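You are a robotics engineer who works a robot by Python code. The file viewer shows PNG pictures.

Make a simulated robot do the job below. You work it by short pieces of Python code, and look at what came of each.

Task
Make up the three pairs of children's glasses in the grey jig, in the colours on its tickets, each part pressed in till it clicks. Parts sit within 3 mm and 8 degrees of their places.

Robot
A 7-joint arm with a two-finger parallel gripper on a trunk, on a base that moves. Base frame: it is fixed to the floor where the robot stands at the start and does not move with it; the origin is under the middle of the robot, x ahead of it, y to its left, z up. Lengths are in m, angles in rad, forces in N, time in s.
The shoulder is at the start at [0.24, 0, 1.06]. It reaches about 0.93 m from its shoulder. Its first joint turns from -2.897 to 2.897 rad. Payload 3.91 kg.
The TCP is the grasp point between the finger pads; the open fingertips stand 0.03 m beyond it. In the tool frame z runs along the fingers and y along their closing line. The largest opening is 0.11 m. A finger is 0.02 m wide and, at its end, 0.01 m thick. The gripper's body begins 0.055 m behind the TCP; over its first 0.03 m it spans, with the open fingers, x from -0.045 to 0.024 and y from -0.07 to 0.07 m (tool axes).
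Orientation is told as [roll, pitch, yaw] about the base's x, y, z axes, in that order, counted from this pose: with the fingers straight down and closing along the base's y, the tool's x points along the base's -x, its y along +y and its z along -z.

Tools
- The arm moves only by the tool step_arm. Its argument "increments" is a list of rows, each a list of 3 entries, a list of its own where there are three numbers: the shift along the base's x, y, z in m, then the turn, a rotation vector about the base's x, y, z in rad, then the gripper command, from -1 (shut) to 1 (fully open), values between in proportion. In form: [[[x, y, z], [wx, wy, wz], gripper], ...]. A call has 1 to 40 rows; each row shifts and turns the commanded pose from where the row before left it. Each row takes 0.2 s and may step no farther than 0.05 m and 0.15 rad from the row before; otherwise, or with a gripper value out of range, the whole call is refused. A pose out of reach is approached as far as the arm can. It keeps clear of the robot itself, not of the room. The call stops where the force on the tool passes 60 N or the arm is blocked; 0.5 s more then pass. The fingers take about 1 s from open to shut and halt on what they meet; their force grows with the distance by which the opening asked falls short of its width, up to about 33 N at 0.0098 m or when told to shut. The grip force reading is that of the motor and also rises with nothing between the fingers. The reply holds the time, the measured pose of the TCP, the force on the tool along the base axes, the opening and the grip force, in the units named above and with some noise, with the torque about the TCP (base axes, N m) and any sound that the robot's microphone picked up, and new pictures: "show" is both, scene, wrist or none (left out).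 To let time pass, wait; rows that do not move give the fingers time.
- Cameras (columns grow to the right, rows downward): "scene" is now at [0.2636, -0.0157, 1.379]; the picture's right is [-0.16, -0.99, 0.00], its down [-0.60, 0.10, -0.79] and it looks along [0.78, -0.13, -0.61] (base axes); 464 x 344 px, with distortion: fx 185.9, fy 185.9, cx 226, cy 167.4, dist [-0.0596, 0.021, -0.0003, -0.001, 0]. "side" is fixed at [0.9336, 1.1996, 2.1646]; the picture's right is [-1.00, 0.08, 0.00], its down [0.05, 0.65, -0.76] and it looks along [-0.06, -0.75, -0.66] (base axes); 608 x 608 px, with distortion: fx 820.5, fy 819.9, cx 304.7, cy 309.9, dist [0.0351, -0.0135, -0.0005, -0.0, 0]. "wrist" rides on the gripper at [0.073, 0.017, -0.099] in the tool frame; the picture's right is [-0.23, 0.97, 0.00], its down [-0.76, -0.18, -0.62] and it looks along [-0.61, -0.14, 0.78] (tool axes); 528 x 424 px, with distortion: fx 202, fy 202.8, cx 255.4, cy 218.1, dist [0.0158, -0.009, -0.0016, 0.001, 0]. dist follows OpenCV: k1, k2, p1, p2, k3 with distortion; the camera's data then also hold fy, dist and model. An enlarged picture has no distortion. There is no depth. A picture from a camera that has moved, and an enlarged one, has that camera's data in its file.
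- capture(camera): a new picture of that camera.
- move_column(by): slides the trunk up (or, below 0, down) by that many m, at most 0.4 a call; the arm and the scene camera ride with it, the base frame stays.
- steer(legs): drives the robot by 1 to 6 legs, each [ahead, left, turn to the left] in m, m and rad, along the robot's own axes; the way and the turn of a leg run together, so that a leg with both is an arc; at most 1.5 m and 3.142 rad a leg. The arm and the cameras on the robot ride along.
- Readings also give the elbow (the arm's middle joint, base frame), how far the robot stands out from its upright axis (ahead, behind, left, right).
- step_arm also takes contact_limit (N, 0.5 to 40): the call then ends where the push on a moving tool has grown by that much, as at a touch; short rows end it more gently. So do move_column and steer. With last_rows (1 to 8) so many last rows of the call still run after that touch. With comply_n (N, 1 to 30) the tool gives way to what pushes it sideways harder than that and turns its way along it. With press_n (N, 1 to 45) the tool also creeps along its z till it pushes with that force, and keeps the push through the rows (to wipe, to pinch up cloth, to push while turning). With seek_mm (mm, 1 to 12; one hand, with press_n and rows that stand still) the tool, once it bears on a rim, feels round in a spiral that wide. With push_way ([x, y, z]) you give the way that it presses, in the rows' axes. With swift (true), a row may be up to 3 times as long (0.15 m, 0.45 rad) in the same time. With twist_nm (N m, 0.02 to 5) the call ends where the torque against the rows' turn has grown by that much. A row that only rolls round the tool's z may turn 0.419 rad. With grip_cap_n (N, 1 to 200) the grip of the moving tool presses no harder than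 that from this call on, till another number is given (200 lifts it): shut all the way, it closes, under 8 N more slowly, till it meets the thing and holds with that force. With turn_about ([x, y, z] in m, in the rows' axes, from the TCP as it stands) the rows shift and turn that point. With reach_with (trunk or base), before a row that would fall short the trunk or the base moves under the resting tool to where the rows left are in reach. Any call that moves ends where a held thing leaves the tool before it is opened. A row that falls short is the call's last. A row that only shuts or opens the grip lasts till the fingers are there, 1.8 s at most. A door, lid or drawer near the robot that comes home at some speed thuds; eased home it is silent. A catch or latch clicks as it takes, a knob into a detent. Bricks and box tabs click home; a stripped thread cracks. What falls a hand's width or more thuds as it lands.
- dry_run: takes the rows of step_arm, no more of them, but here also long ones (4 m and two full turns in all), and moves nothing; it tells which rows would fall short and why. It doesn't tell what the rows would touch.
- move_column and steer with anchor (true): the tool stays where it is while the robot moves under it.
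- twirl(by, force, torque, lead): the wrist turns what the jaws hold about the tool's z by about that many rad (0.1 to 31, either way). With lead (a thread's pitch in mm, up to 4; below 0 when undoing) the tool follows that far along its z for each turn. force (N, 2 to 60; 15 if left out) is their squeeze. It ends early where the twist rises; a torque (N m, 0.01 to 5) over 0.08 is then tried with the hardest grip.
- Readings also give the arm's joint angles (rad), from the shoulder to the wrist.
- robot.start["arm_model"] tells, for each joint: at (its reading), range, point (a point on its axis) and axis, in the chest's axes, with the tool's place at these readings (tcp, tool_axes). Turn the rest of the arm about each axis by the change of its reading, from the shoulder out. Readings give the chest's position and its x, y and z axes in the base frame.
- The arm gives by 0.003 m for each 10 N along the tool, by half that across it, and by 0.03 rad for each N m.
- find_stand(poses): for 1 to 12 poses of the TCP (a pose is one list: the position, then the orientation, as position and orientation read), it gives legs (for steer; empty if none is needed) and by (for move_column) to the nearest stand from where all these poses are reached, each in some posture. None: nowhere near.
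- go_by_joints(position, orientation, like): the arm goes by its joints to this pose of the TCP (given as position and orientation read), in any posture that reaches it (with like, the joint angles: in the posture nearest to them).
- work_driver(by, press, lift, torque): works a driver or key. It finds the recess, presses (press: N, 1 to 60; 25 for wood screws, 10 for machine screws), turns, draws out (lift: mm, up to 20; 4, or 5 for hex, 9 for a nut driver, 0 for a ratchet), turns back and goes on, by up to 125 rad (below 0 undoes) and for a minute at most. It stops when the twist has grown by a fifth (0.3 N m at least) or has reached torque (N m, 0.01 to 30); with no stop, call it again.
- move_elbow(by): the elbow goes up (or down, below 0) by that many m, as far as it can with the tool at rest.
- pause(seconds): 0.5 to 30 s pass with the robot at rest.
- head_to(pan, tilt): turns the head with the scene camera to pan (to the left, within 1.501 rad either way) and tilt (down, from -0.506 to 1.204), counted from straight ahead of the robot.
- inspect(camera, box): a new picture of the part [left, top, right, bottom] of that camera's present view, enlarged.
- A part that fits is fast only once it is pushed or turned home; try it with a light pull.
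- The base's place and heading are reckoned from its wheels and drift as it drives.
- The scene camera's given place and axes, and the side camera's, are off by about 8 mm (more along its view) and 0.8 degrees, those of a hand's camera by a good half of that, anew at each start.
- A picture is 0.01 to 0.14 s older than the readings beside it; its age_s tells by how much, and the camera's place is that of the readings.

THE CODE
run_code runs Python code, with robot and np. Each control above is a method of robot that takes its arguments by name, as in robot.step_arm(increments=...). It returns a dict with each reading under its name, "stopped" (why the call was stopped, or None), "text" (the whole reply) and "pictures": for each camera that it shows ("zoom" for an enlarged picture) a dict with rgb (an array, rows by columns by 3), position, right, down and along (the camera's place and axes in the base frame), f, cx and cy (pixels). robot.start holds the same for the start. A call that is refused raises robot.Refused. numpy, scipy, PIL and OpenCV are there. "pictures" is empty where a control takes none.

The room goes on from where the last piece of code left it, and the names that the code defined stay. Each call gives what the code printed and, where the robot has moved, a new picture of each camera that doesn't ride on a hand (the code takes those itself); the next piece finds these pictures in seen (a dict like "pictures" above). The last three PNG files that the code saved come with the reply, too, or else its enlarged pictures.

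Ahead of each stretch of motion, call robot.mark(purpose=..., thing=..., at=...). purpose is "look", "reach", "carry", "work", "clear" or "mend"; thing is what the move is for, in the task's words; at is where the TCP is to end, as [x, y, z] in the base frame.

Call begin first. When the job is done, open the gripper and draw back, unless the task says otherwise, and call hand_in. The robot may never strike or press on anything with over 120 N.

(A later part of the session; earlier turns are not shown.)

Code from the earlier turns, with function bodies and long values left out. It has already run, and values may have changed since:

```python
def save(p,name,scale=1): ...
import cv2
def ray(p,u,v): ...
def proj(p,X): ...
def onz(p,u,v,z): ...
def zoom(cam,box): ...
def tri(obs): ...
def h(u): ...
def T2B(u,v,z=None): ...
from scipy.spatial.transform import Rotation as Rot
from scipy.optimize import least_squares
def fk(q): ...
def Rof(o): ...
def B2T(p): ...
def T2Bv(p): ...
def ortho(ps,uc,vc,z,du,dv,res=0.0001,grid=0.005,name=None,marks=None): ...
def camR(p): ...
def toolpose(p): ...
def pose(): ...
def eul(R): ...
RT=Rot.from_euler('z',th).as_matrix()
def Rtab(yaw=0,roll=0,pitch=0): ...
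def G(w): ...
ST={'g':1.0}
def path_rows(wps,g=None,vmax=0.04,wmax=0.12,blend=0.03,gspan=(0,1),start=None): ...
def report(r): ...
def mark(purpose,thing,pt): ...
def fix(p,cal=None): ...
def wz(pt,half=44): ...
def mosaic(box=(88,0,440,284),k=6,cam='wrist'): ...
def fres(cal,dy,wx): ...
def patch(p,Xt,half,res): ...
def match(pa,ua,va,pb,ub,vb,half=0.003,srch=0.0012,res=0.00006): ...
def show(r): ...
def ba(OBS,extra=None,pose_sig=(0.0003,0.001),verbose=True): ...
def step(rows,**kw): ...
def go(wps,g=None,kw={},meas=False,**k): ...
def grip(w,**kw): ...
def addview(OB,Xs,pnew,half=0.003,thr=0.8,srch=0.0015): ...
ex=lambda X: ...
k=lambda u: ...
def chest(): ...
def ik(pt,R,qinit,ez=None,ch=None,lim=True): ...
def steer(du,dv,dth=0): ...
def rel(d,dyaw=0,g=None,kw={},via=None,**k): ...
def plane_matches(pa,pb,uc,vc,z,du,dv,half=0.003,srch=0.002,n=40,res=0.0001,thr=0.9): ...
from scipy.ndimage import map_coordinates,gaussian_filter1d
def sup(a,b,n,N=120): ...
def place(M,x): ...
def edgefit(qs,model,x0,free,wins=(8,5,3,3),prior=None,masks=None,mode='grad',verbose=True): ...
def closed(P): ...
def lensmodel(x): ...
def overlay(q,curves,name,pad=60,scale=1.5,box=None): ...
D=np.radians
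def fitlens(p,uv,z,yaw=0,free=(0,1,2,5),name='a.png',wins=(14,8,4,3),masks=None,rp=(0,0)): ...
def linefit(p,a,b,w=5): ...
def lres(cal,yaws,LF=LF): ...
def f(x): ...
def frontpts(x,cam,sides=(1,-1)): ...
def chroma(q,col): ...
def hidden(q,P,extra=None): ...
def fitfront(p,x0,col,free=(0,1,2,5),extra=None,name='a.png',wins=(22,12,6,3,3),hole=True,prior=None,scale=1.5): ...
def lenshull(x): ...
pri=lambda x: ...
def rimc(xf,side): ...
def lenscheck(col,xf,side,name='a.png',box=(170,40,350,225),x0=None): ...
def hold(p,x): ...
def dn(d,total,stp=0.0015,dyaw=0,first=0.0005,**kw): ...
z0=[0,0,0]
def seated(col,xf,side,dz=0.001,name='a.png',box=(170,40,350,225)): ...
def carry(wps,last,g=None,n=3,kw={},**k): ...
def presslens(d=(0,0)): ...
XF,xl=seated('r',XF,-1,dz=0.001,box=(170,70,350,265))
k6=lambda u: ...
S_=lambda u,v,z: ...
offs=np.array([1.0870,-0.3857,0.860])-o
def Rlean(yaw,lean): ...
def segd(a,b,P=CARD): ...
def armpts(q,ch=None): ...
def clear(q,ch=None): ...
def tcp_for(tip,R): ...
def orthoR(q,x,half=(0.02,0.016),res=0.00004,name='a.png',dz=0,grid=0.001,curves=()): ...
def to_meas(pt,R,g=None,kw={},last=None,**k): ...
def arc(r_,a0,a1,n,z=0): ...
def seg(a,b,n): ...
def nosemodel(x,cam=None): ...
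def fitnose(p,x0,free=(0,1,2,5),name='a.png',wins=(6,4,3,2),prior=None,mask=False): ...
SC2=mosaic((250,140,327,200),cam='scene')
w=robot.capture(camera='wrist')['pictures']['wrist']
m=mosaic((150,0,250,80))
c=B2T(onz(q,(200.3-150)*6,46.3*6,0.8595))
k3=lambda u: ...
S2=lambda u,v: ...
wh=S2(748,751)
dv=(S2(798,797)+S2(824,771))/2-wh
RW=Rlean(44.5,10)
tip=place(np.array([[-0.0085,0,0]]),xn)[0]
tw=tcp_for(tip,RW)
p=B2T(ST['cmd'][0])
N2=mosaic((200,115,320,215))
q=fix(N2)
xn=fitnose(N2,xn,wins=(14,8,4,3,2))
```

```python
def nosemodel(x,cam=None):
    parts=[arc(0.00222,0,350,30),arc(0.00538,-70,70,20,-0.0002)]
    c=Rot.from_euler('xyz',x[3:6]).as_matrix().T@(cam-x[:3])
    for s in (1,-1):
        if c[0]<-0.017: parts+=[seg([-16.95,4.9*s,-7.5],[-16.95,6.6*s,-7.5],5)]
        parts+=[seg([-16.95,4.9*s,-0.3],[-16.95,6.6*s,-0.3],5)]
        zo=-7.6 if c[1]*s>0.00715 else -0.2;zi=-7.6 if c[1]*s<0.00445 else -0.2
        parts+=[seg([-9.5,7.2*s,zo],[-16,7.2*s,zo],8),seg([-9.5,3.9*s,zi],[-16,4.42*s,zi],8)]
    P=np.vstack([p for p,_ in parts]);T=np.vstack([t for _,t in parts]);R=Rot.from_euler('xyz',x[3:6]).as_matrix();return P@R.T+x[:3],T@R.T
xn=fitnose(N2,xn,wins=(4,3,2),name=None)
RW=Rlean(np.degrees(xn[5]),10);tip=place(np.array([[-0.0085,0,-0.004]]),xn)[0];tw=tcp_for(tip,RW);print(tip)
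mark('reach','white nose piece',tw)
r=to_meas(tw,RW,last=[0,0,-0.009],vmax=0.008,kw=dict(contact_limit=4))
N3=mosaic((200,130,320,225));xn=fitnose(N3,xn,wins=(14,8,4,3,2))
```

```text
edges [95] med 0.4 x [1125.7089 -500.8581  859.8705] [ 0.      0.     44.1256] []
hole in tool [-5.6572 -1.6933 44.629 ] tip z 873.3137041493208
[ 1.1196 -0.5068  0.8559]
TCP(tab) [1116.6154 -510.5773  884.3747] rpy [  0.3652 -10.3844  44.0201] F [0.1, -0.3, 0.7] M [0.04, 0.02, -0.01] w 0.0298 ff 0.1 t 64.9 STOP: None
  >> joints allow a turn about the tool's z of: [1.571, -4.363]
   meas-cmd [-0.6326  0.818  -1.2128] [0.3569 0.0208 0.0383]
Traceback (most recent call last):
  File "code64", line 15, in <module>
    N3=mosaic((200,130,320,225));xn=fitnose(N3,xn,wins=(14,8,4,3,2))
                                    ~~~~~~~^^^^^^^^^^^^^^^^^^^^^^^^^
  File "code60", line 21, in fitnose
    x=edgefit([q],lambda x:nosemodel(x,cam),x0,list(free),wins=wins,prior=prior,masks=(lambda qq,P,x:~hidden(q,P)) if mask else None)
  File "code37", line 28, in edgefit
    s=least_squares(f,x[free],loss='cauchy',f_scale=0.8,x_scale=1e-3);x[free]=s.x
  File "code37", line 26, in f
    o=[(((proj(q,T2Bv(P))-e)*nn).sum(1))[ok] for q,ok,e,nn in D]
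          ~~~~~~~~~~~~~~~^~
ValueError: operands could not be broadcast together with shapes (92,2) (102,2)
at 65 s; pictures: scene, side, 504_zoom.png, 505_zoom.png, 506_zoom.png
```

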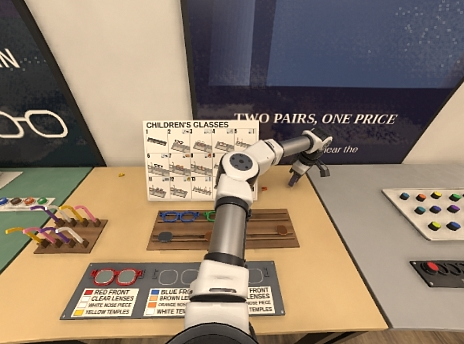

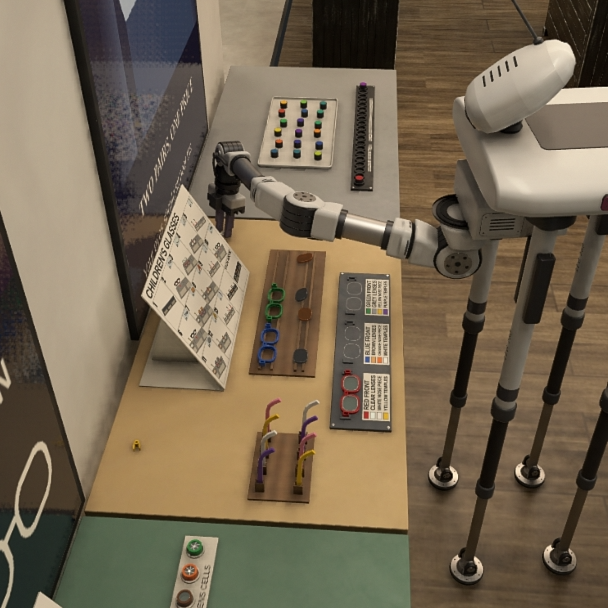

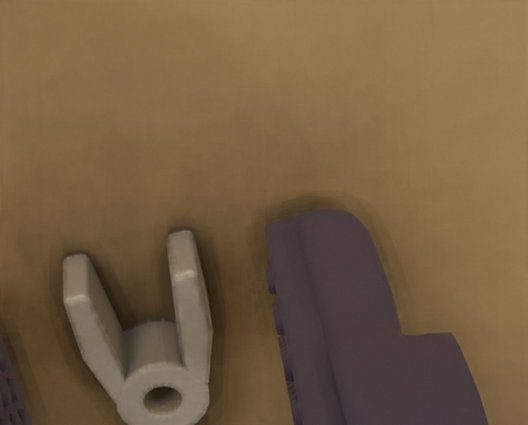

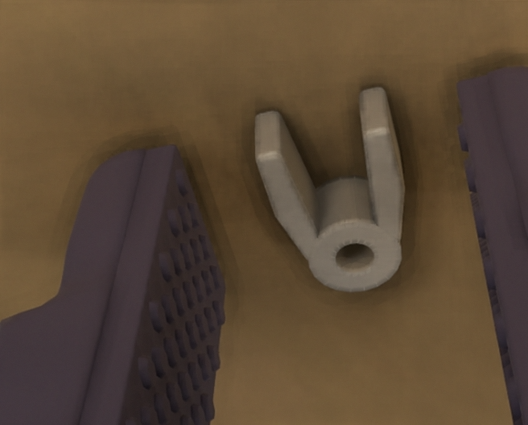

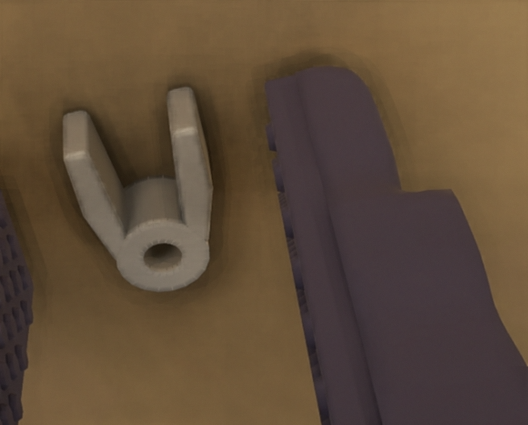

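```python
def edgefit(qs,model,x0,free,wins=(8,5,3,3),prior=None,masks=None,verbose=True):
    x=np.array(x0,float);free=np.array(free)
    ims=[cv2.GaussianBlur(q['rgb'].astype(np.float32),(0,0),0.8) for q in qs]
    for w_ in wins:
        P,Tn=model(x);Dd=[]
        for q,im in zip(qs,ims):
            uv=proj(q,T2Bv(P));t=proj(q,T2Bv(P+Tn*1e-4))-uv;t/=np.linalg.norm(t,axis=1)[:,None];nn=np.stack([t[:,1],-t[:,0]],1)
            s_=np.arange(-w_-1,w_+1.01,0.25);pr=0
            for o in (-2,0,2):
                S=uv[:,None]+nn[:,None]*s_[None,:,None]+o*t[:,None]
                pr=pr+np.stack([map_coordinates(im[...,c],[S[...,1],S[...,0]],order=1,mode='nearest') for c in range(3)],-1)/3
            g=np.linalg.norm(pr[:,8:]-pr[:,:-8],axis=-1);sc=s_[4:-4];j=g.argmax(1);gm=g.max(1)
            ok=(gm>5)&(j>0)&(j<g.shape[1]-1)&(uv[:,0]>20)&(uv[:,1]>20)&(uv[:,0]<im.shape[1]-20)&(uv[:,1]<im.shape[0]-20)
            if masks is not None: ok&=masks(q,P,x)
            Dd.append((q,ok,uv+nn*sc[j][:,None],nn))
        sc_=np.r_[[1e-3]*3,[0.03]*3,np.maximum(np.abs(x[6:])*0.05,1e-3)][free]
        def f(y):
            xx=x.copy();xx[free]+=y*sc_;P,_=model(xx)
            o=[(((proj(q,T2Bv(P))-e)*nn).sum(1))[ok] for q,ok,e,nn in Dd]
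            return np.concatenate(o+([np.array(prior(xx))] if prior else [])+[y*0.1])
        s=least_squares(f,np.zeros(len(free)),loss='cauchy',f_scale=max(0.8,w_/4),diff_step=None);x[free]+=s.x*sc_
    if verbose: print('edges',[int(d[1].sum()) for d in Dd],'med',round(float(np.median(np.abs(s.fun))),2),'x',x[:3]*1000,np.degrees(x[3:6]),x[6:])
    return x
def nosemodel(x,cam=None):
    parts=[arc(0.00222,0,350,30),arc(0.00538,-70,70,20,-0.0002)]
    c=Rot.from_euler('xyz',x[3:6]).as_matrix().T@(cam-x[:3])
    for s in (1,-1):
        zb=-7.5 if c[0]<-0.017 else -0.3
        parts+=[seg([-16.95,4.9*s,zb],[-16.95,6.6*s,zb],5),seg([-16.95,4.9*s,-0.3],[-16.95,6.6*s,-0.3],5)]
        zo=-7.6 if c[1]*s>0.00715 else -0.2;zi=-7.6 if c[1]*s<0.00445 else -0.2
        parts+=[seg([-9.5,7.2*s,zo],[-16,7.2*s,zo],8),seg([-9.5,3.9*s,zi],[-16,4.42*s,zi],8)]
    P=np.vstack([p for p,_ in parts]);T=np.vstack([t for _,t in parts]);R=Rot.from_euler('xyz',x[3:6]).as_matrix();return P@R.T+x[:3],T@R.T
xn=fitnose(N3,xn,free=(0,1),wins=(14,10,6),name=None);xn=fitnose(N3,xn,wins=(5,4,3,2))
```

```text
edges [102] med 0.75 x [1124.3642 -501.8387  859.8705] [ 0.      0.     44.1256] []
hole in tool [-7.0371  0.7321 26.2069] tip z 854.8666357903138
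edges [91] med 0.27 x [1124.9608 -501.4481  859.061 ] [ 0.      0.     44.0082] []
hole in tool [-7.5801  0.5926 27.1286] tip z 854.8666357903138
at 65 s; pictures: a.png
```

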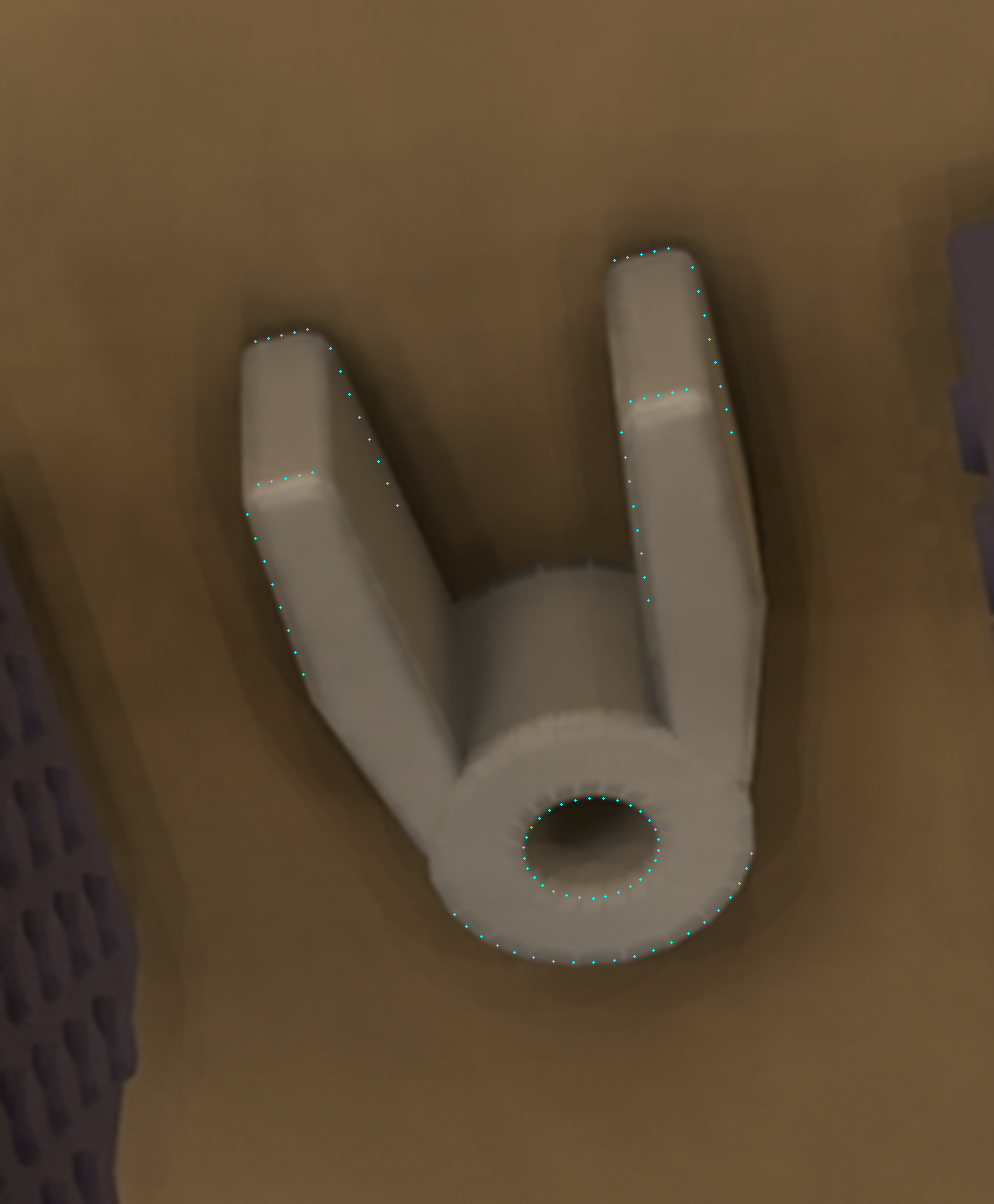

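```python
r=grip(0,grip_cap_n=20)
N4=mosaic((200,130,320,225));N4['w']=r['grip_width']
xn=fitnose(N4,xn,free=(0,1),wins=(12,8,5),name=None,mask=True);xn=fitnose(N4,xn,free=range(6),wins=(4,3,2),mask=True,prior=lambda x:[x[3]/0.02,x[4]/0.02]);hold(N4,xn)
```

```text
TCP(tab) [1116.3699 -510.7117  884.5126] rpy [  0.3542 -10.4067  44.0195] F [-0.5, -0.4, 0.0] M [0.01, -0.01, 0.02] w 0.0144 ff 17.8 t 66.1 STOP: None
  >> mean force: [-0.16, -0.12, -0.08]
  >> joints allow a turn about the tool's z of: [1.571, -4.363]
   meas-cmd [-0.8781  0.6835 -1.0748] [ 0.3645 -0.0028  0.0358]
edges [65] med 0.92 x [1125.9169 -501.5111  859.061 ] [ 0.      0.     44.0082] []
hole in tool [-8.4433 -0.1875 27.4273] tip z 855.0066805677469
edges [58] med 0.47 x [1126.4411 -501.2061  858.4515] [ 1.5396 -1.3355 43.2963] []
hole in tool [-8.9124 -0.3369 28.1322] tip z 855.0066805677469
at 66 s; pictures: scene, side, a.png
```

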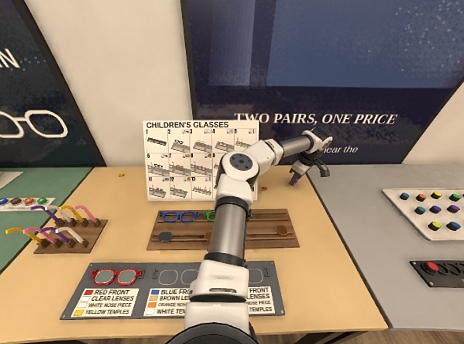

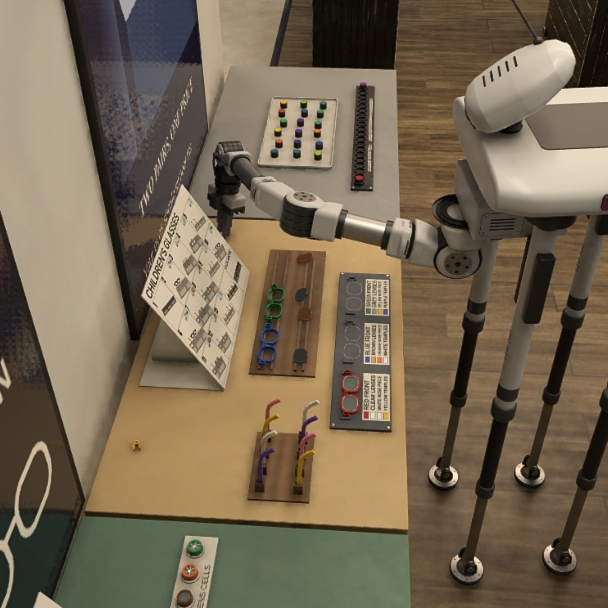

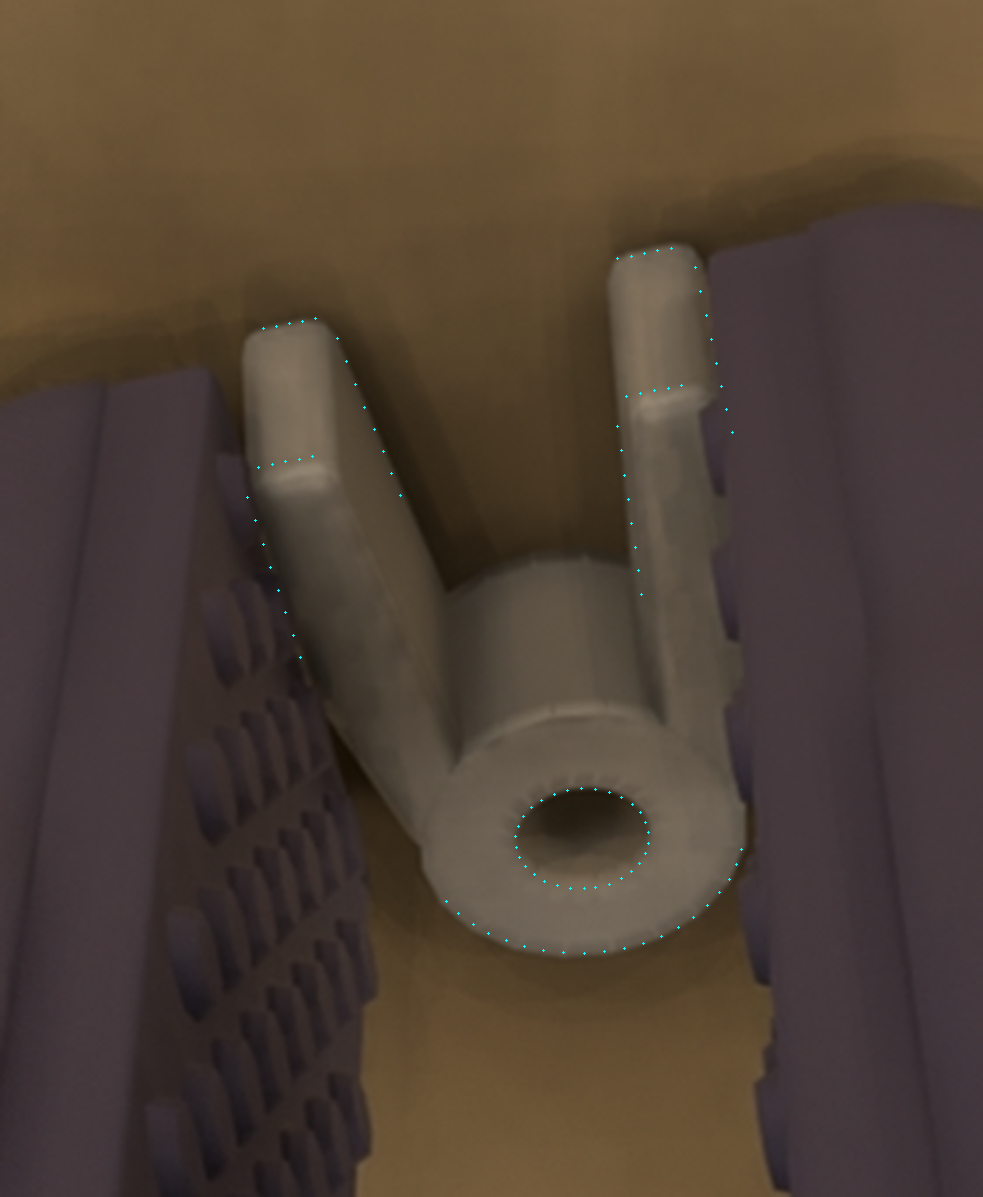

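```python
NMASK=np.r_[np.ones(50,bool),np.tile(np.r_[np.ones(10,bool),np.zeros(8,bool),np.ones(8,bool)],2),np.ones(16,bool)]
def nosemodel2(x,cam):
    P,T=nosemodel(x,cam);R=Rot.from_euler('xyz',x[3:6]).as_matrix();c=R.T@(cam-x[:3])
    a,b=arc(0.00538,160,200,8,-0.0076 if c[0]<0 else -0.0002);a2,b2=arc(0.00538,155,205,8,-0.0003)
    return np.vstack([P,np.vstack([a,a2])@R.T+x[:3]]),np.vstack([T,np.vstack([b,b2])@R.T])
def fitheld(p,x0,name='a.png',wins=(7,5,3,2),free=range(6),mask=NMASK):
    q=fix(p);cam=B2T(q['position'])
    x=edgefit([q],lambda x:nosemodel2(x,cam),x0,list(free),wins=wins,masks=lambda qq,P,x:mask)
    if name: overlay(q,[nosemodel2(x,cam)[0][mask]],name,scale=3.5,pad=70)
    t,R=q['tool'];print('hole in tool',R.T@(T2Bv(x[:3])-t)*1000);return x
xr=fitheld(N3,np.r_[1.12496,-0.50145,0.85906,0,0,D(44)],name='b.png',wins=(3,2))
xn=fitheld(N4,np.r_[1.1255,-0.5015,0.8595,0,D(3),D(44)])
```

```text
edges [94] med 0.58 x [1125.2609 -501.2218  858.5606] [ 1.2242 -0.1424 44.506 ] []
hole in tool [-7.8569  0.5431 27.6877]
edges [82] med 0.38 x [1126.0555 -501.3946  858.7599] [ 2.3035  0.1238 44.0402] []
hole in tool [-8.5666 -0.2021 27.756 ]
at 66 s; pictures: b.png, a.png
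```

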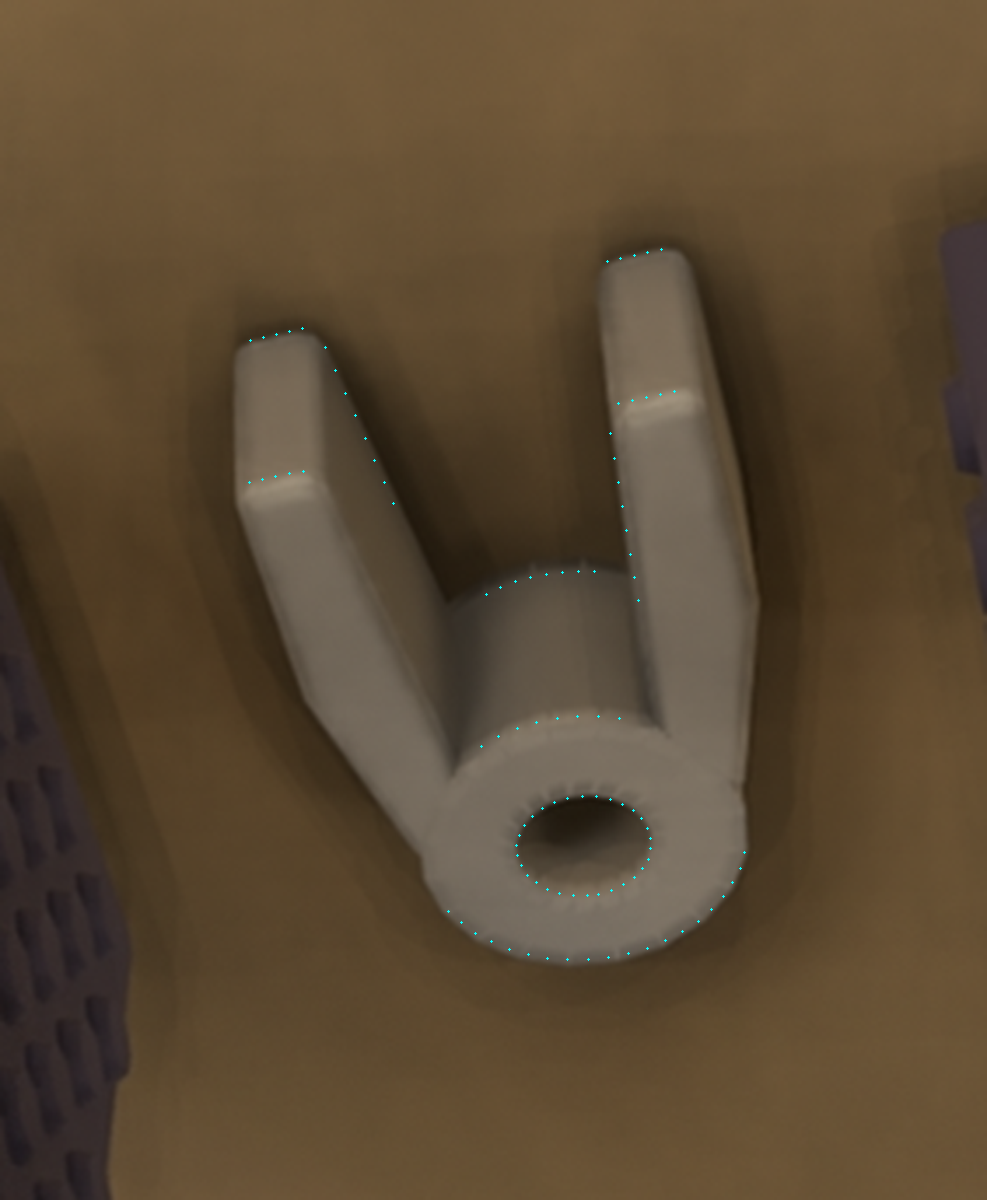

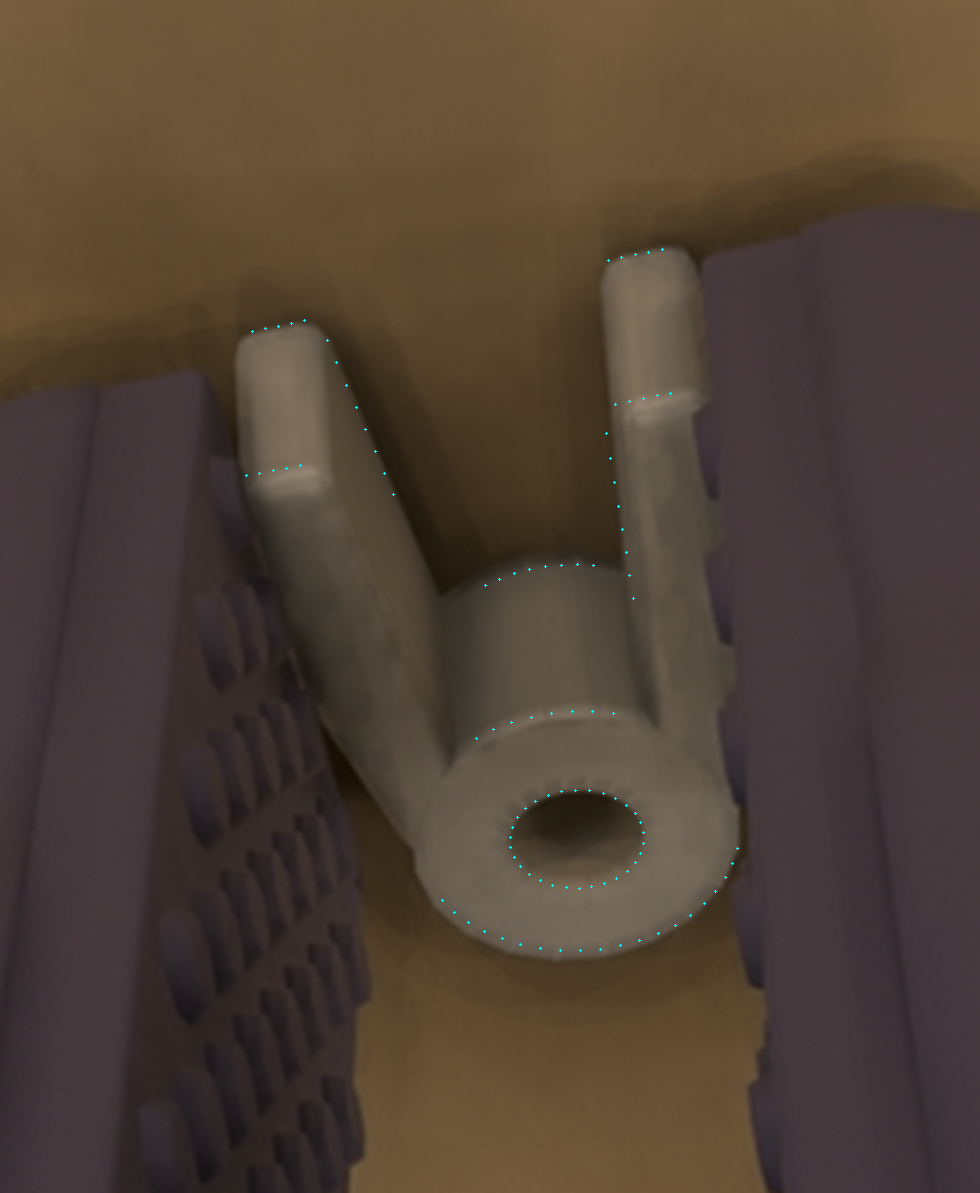

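```python
t,R=toolpose(N4);HOLE=np.array([-0.0083,-0.00015,0.0271])
ST['lin']=(HOLE,R.T@RT@Rot.from_euler('z',D(44.1)).as_matrix())
def hand_for(x):
    """hand pose that puts the held part at pose x"""
    Rp=RT@Rot.from_euler('xyz',x[3:6]).as_matrix();R=Rp@ST['lin'][1].T;return np.array(x[:3])-B2T(R@ST['lin'][0]),R
def held_now(p=None):
    t,R=toolpose(p) if p else pose();return np.r_[B2T(t+R@ST['lin'][0]),Rot.from_matrix(RT.T@R@ST['lin'][1]).as_euler('xyz')]
tp,Rp=hand_for([0.7578,0.0768,0.881,0,0,D(0.5)]);print(tp)
mark('carry','white nose piece',tp-[0,0,0.009])
p=B2T(ST['cmd'][0])
rows=path_rows([(T2Bv(p+[-0.005,0,0.05]),None),(T2Bv([0.94,-0.42,0.945]),Rlean(30,10)),(T2Bv(tp+[0.01,-0.015,0.035]),Rp),(T2Bv(tp+[0,0,0.008]),Rp)],start=ST['cmd'],blend=0.04)
rows+=[[[0,0,-0.008/3],z0,-1]]*3
print(len(rows),robot.dry_run(increments=rows)['text'])
r=step(rows);print(r['joint angles'])
N5=mosaic((150,90,390,235));save(N5,'a.png')
save(zoom('side',[325,360,375,410]),'b.png',1.5)
```

```text
[0.7447 0.0767 0.9062]
25 every row is in reach
TCP(tab) [743.9271  77.6188 905.6869] rpy [  0.3719 -10.5848   0.5854] F [0.3, -0.3, 0.2] M [0.03, 0.0, -0.04] w 0.0144 ff 17.7 t 71.5 STOP: None
  >> joints allow a turn about the tool's z of: [0.0, -5.934]
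   meas-cmd [-0.8147  0.9319 -0.4684] [ 0.019  -0.178   0.1692]
[-2.005, 1.487, 1.381, 2.375, 1.539, 1.581, 2.922]
at 72 s; pictures: scene, side, a.png, b.png
```

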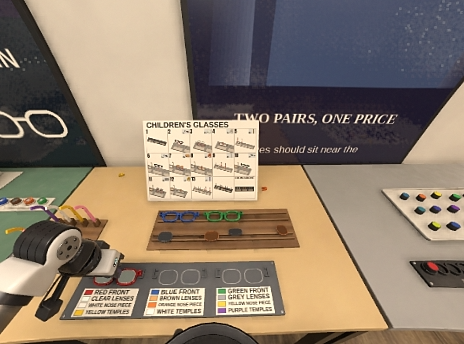

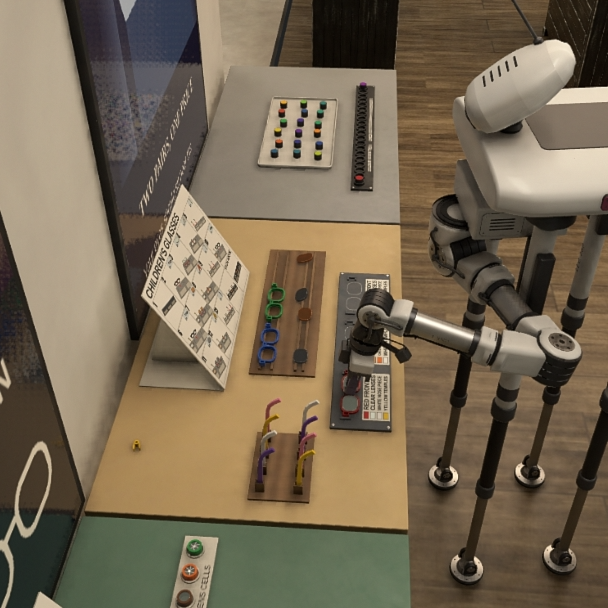

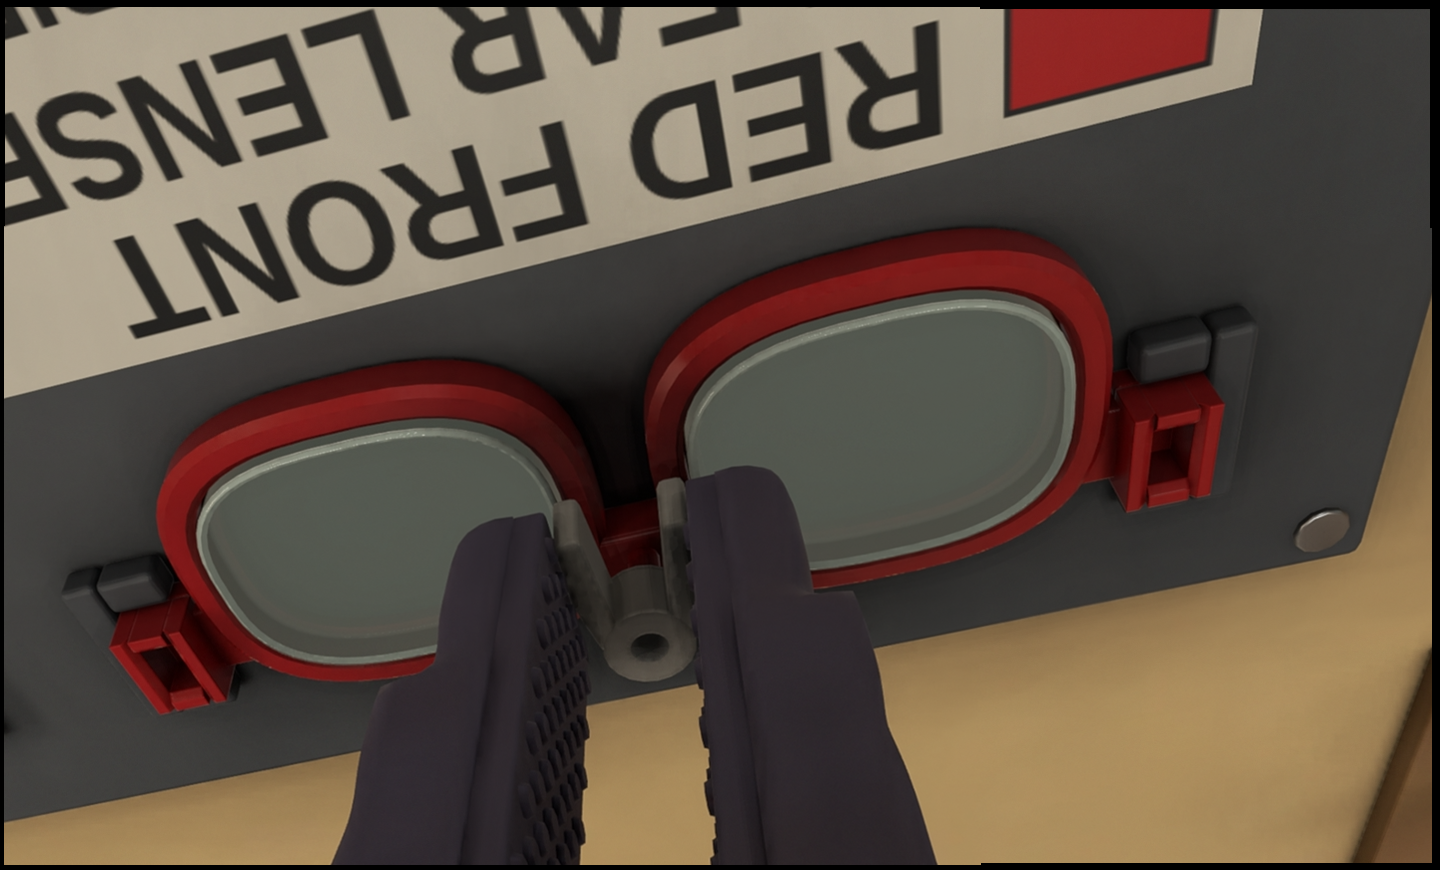

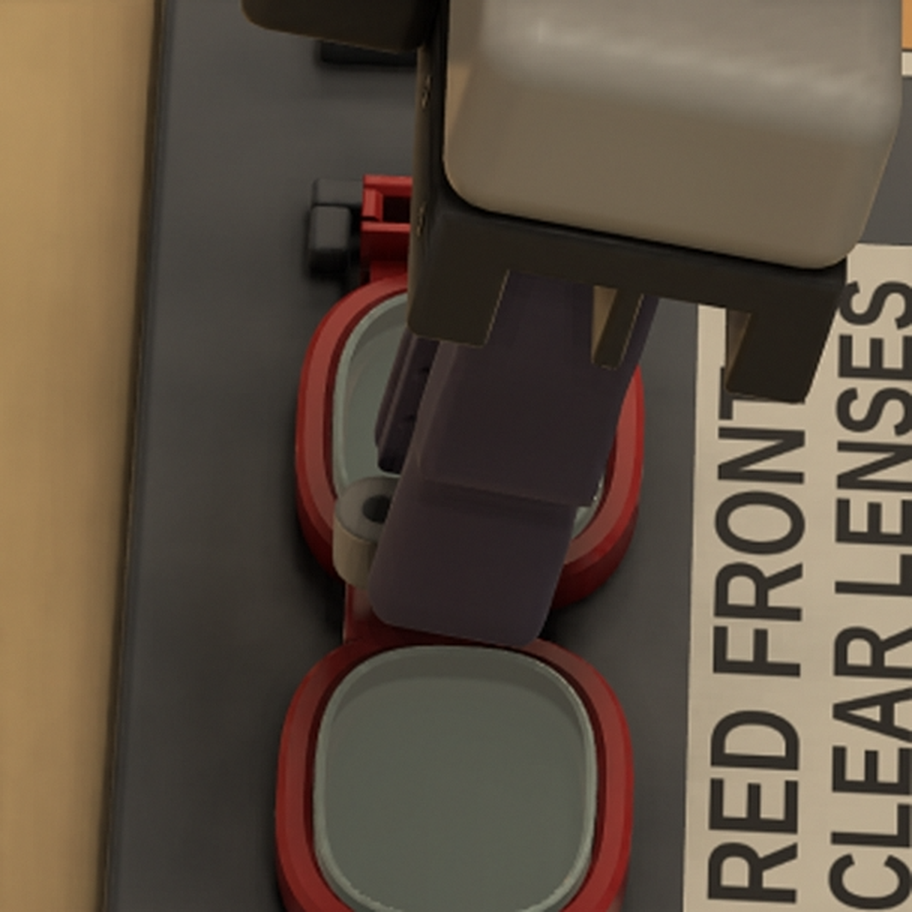

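```python
def fitpair(p,xf,col,name=None,extra=None,lenses=(1,-1),zsig=0.0006):
    """front with its lenses in: rims by colour, then rims and lens rings together"""
    q=fix(p);xf=fitfront(p,xf,col,extra=extra,name=None,hole=False,prior=lambda x:[(x[2]-0.864)/zsig],wins=(22,12,6,3,3))
    cam=B2T(q['position']);P,_,K=frontpts(xf,cam);hm=np.tile(np.r_[np.ones(100,bool),np.zeros(100,bool)],2)
    if name: overlay(q,[P[K&hm&~hidden(q,P,extra)],place(np.array([[0.0098,0,0.0],[0.008,0.06205,0.0045],[0.008,-0.06205,0.0045]]),xf)],name,scale=1.3)
    return xf
def side_aligned(z,xf,col,xs0,hide=None):
    """the side picture's camera, moved into the hand camera's frame by the front that both see"""
    cam=B2T(z['position']);hm=np.tile(np.r_[np.ones(100,bool),np.zeros(100,bool)],2)
    xs=edgefit([chroma(z,col)],lambda x:frontpts(x,cam)[:2],xs0,[0,1,5],wins=(10,6,3,2),masks=lambda qq,P,x:frontpts(x,cam)[2]&hm)
    Rz=Rot.from_euler('z',xf[5]-xs[5]).as_matrix();o=dict(z)
    o['position']=T2Bv(xf[:3])+Rz@(z['position']-T2Bv(xs[:3]))
    for k_ in('right','down','along'):o[k_]=Rz@z[k_]
    return o,xs
N5['w']=0.0144
XF=fitpair(N5,XF,'r',name='a.png')
xh=fitheld(N5,held_now(N5),free=(0,1),wins=(5,3,2),name='c.png',mask=np.r_[np.ones(50,bool),np.zeros(68,bool)])
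sz=zoom('side',[325,360,375,410])
sa,XS=side_aligned(sz,XF,'r',np.r_[0.7378,0.0925,0.8565,0,0,D(-0.15)])
pin=place(np.array([[0.0098,0,0]]),XF)[0];print('pin-hole',(pin-xh[:3])*1000)
P=nosemodel2(xh,B2T(sa['position']))[0][:50];overlay(sa,[P,frontpts(XF,B2T(sa['position']))[0][np.r_[0:100,200:300]]],'b.png',scale=3,box=(170,250,450,608))
```

```text
edges [112] med 0.28 x [747.7008  77.9656 864.5811] [0.     0.     0.4945] []
edges [50] med 0.49 x [757.0836  77.7639 880.5723] [ 0.0171 -0.1782  0.6691] []
hole in tool [-8.3201 -0.1653 27.1037]
edges [37] med 0.42 x [735.8721  90.9266 856.5   ] [ 0.      0.     -0.2443] []
pin-hole [  0.4168   0.2864 -15.9912]
at 72 s; pictures: a.png, c.png, b.png
```

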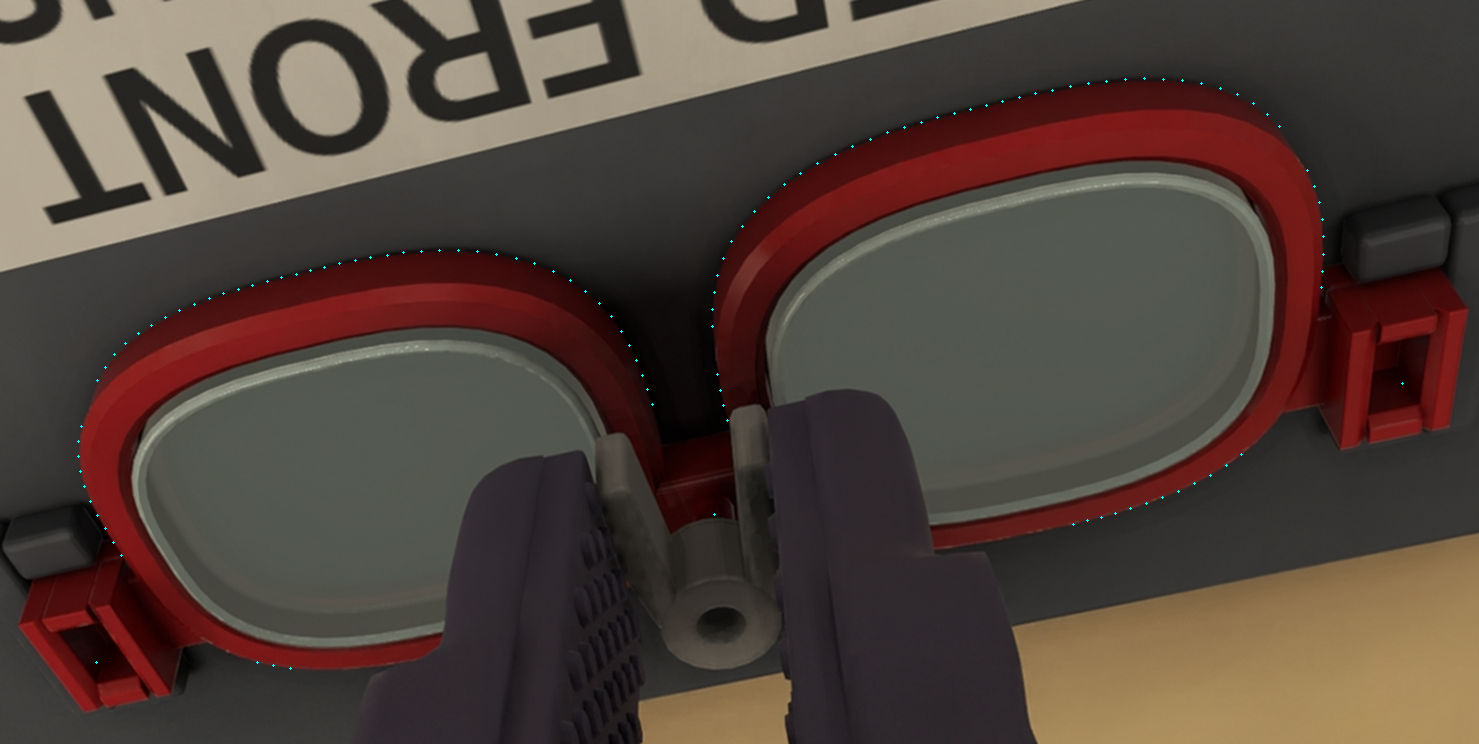

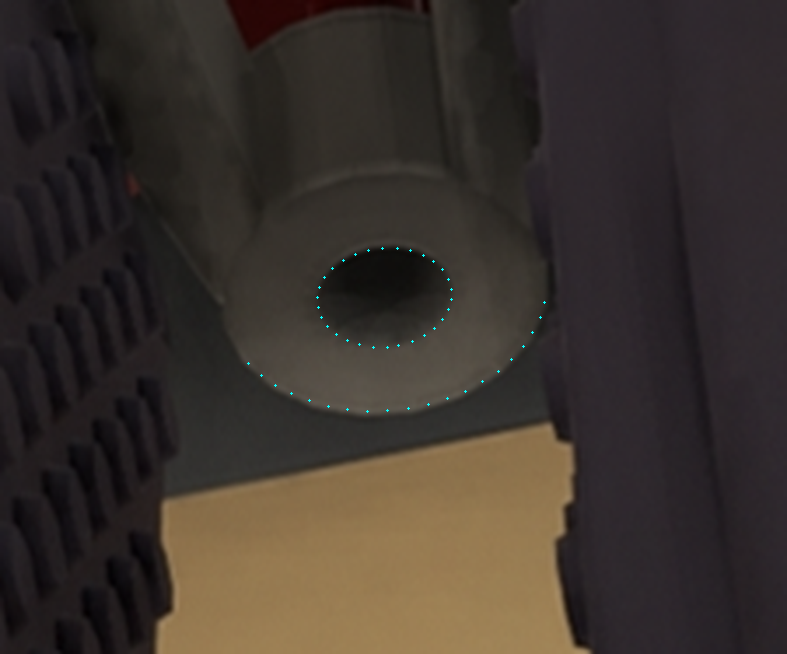

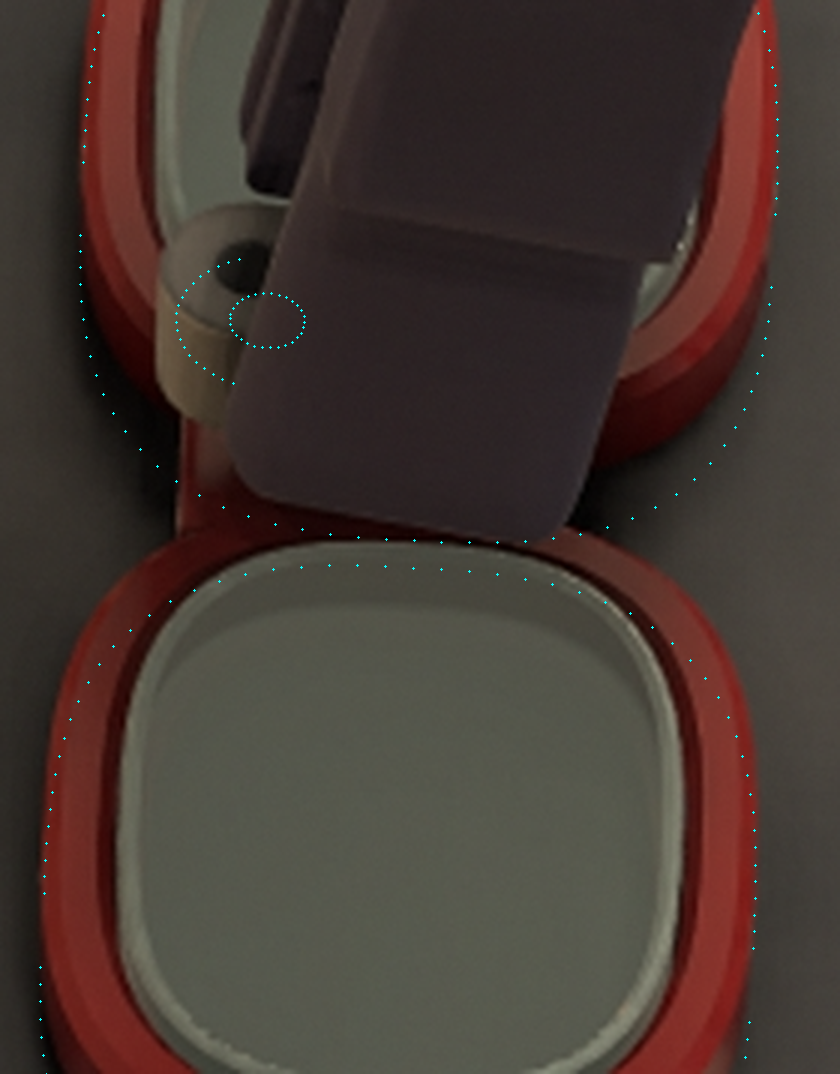

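```python
sz=zoom('side',[320,358,384,422])
sa,XS=side_aligned(sz,XF,'r',np.r_[0.7365,0.0865,0.8565,0,0,D(-0.15)])
P=nosemodel2(xh,B2T(sa['position']))[0][:50];overlay(sa,[P,frontpts(XF,B2T(sa['position']))[0][np.r_[0:100,200:300]]],'b.png',scale=3,box=(170,150,450,608))
```

```text
edges [130] med 0.52 x [736.2226  86.1936 856.5   ] [ 0.      0.     -0.1403] []
at 72 s; pictures: b.png
```

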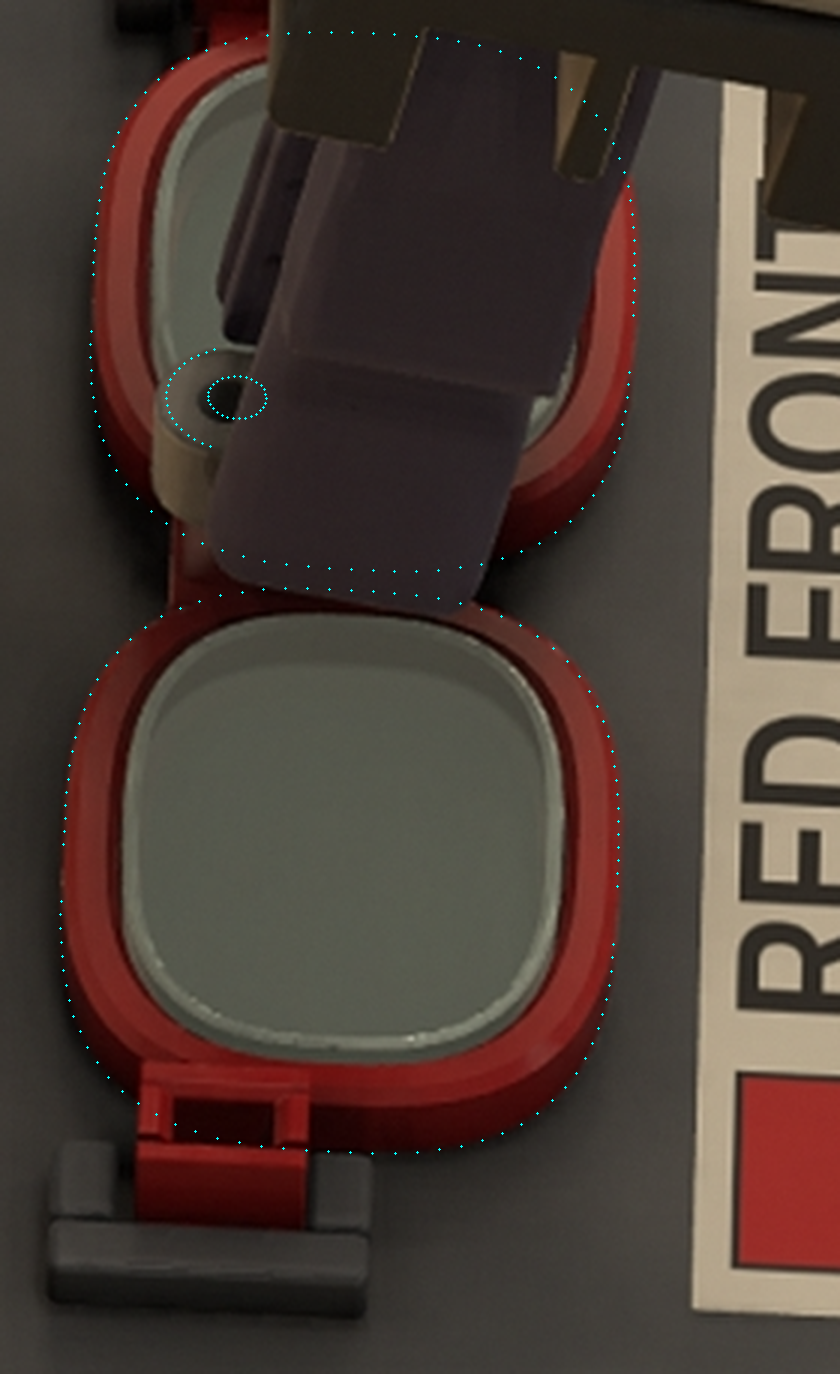

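```python
ST['lin']=(np.array([-0.0087,-0.00025,0.0277]),ST['lin'][1])
mark('work','white nose piece',[0.7439,0.0778,0.8975])
r=dn([0,0.0002],0.0095,stp=0.0013,first=0.001,contact_limit=5)
def nosecheck(col,xf,sidebox=(320,358,384,422),box=(150,90,390,235)):
    m=mosaic(box);m['w']=ST['r']['grip_width'];xf=fitpair(m,xf,col,name=None)
    xh=fitheld(m,held_now(m),free=(0,1),wins=(5,3,2),name=None,mask=np.r_[np.ones(50,bool),np.zeros(68,bool)])
    print('pin-hole',(place(np.array([[0.0098,0,0]]),xf)[0]-xh[:3])*1000)
    q=fix(m);overlay(q,[nosemodel2(xh,B2T(q['position']))[0]],'a.png',pad=200,scale=2.2)
    if sidebox: save(zoom('side',sidebox),'b.png',1.7)
    return xf,xh
XF,xh=nosecheck('r',XF)
```

```text
TCP(tab) [743.9015  77.7895 903.8991] rpy [  0.3924 -10.6599   0.554 ] F [-0.3, -0.3, -0.4] M [0.03, 0.0, 0.01] w 0.0144 ff 17.5 t 73.0 STOP: stopped in row 5: the force on the tool changed by as much as was asked; the commanded pose now lies on the row's line, as far along as the tool got
  >> joints allow a turn about the tool's z of: [0.0, -5.934]
  >> stopped in row 5: the force on the tool changed by as much as was asked; the commanded pose now lies on the row's line, as far along as the tool got
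   meas-cmd [0. 0. 0.] [0. 0. 0.]
edges [112] med 0.43 x [749.0304  77.9031 864.5761] [0.     0.     0.4626] []
edges [49] med 0.51 x [757.7019  77.9035 878.2854] [ 0.0372 -0.2533  0.6415] []
hole in tool [-8.8247 -0.2093 27.7238]
pin-hole [  1.1281   0.0787 -13.7093]
at 73 s; pictures: scene, side, a.png, b.png
```

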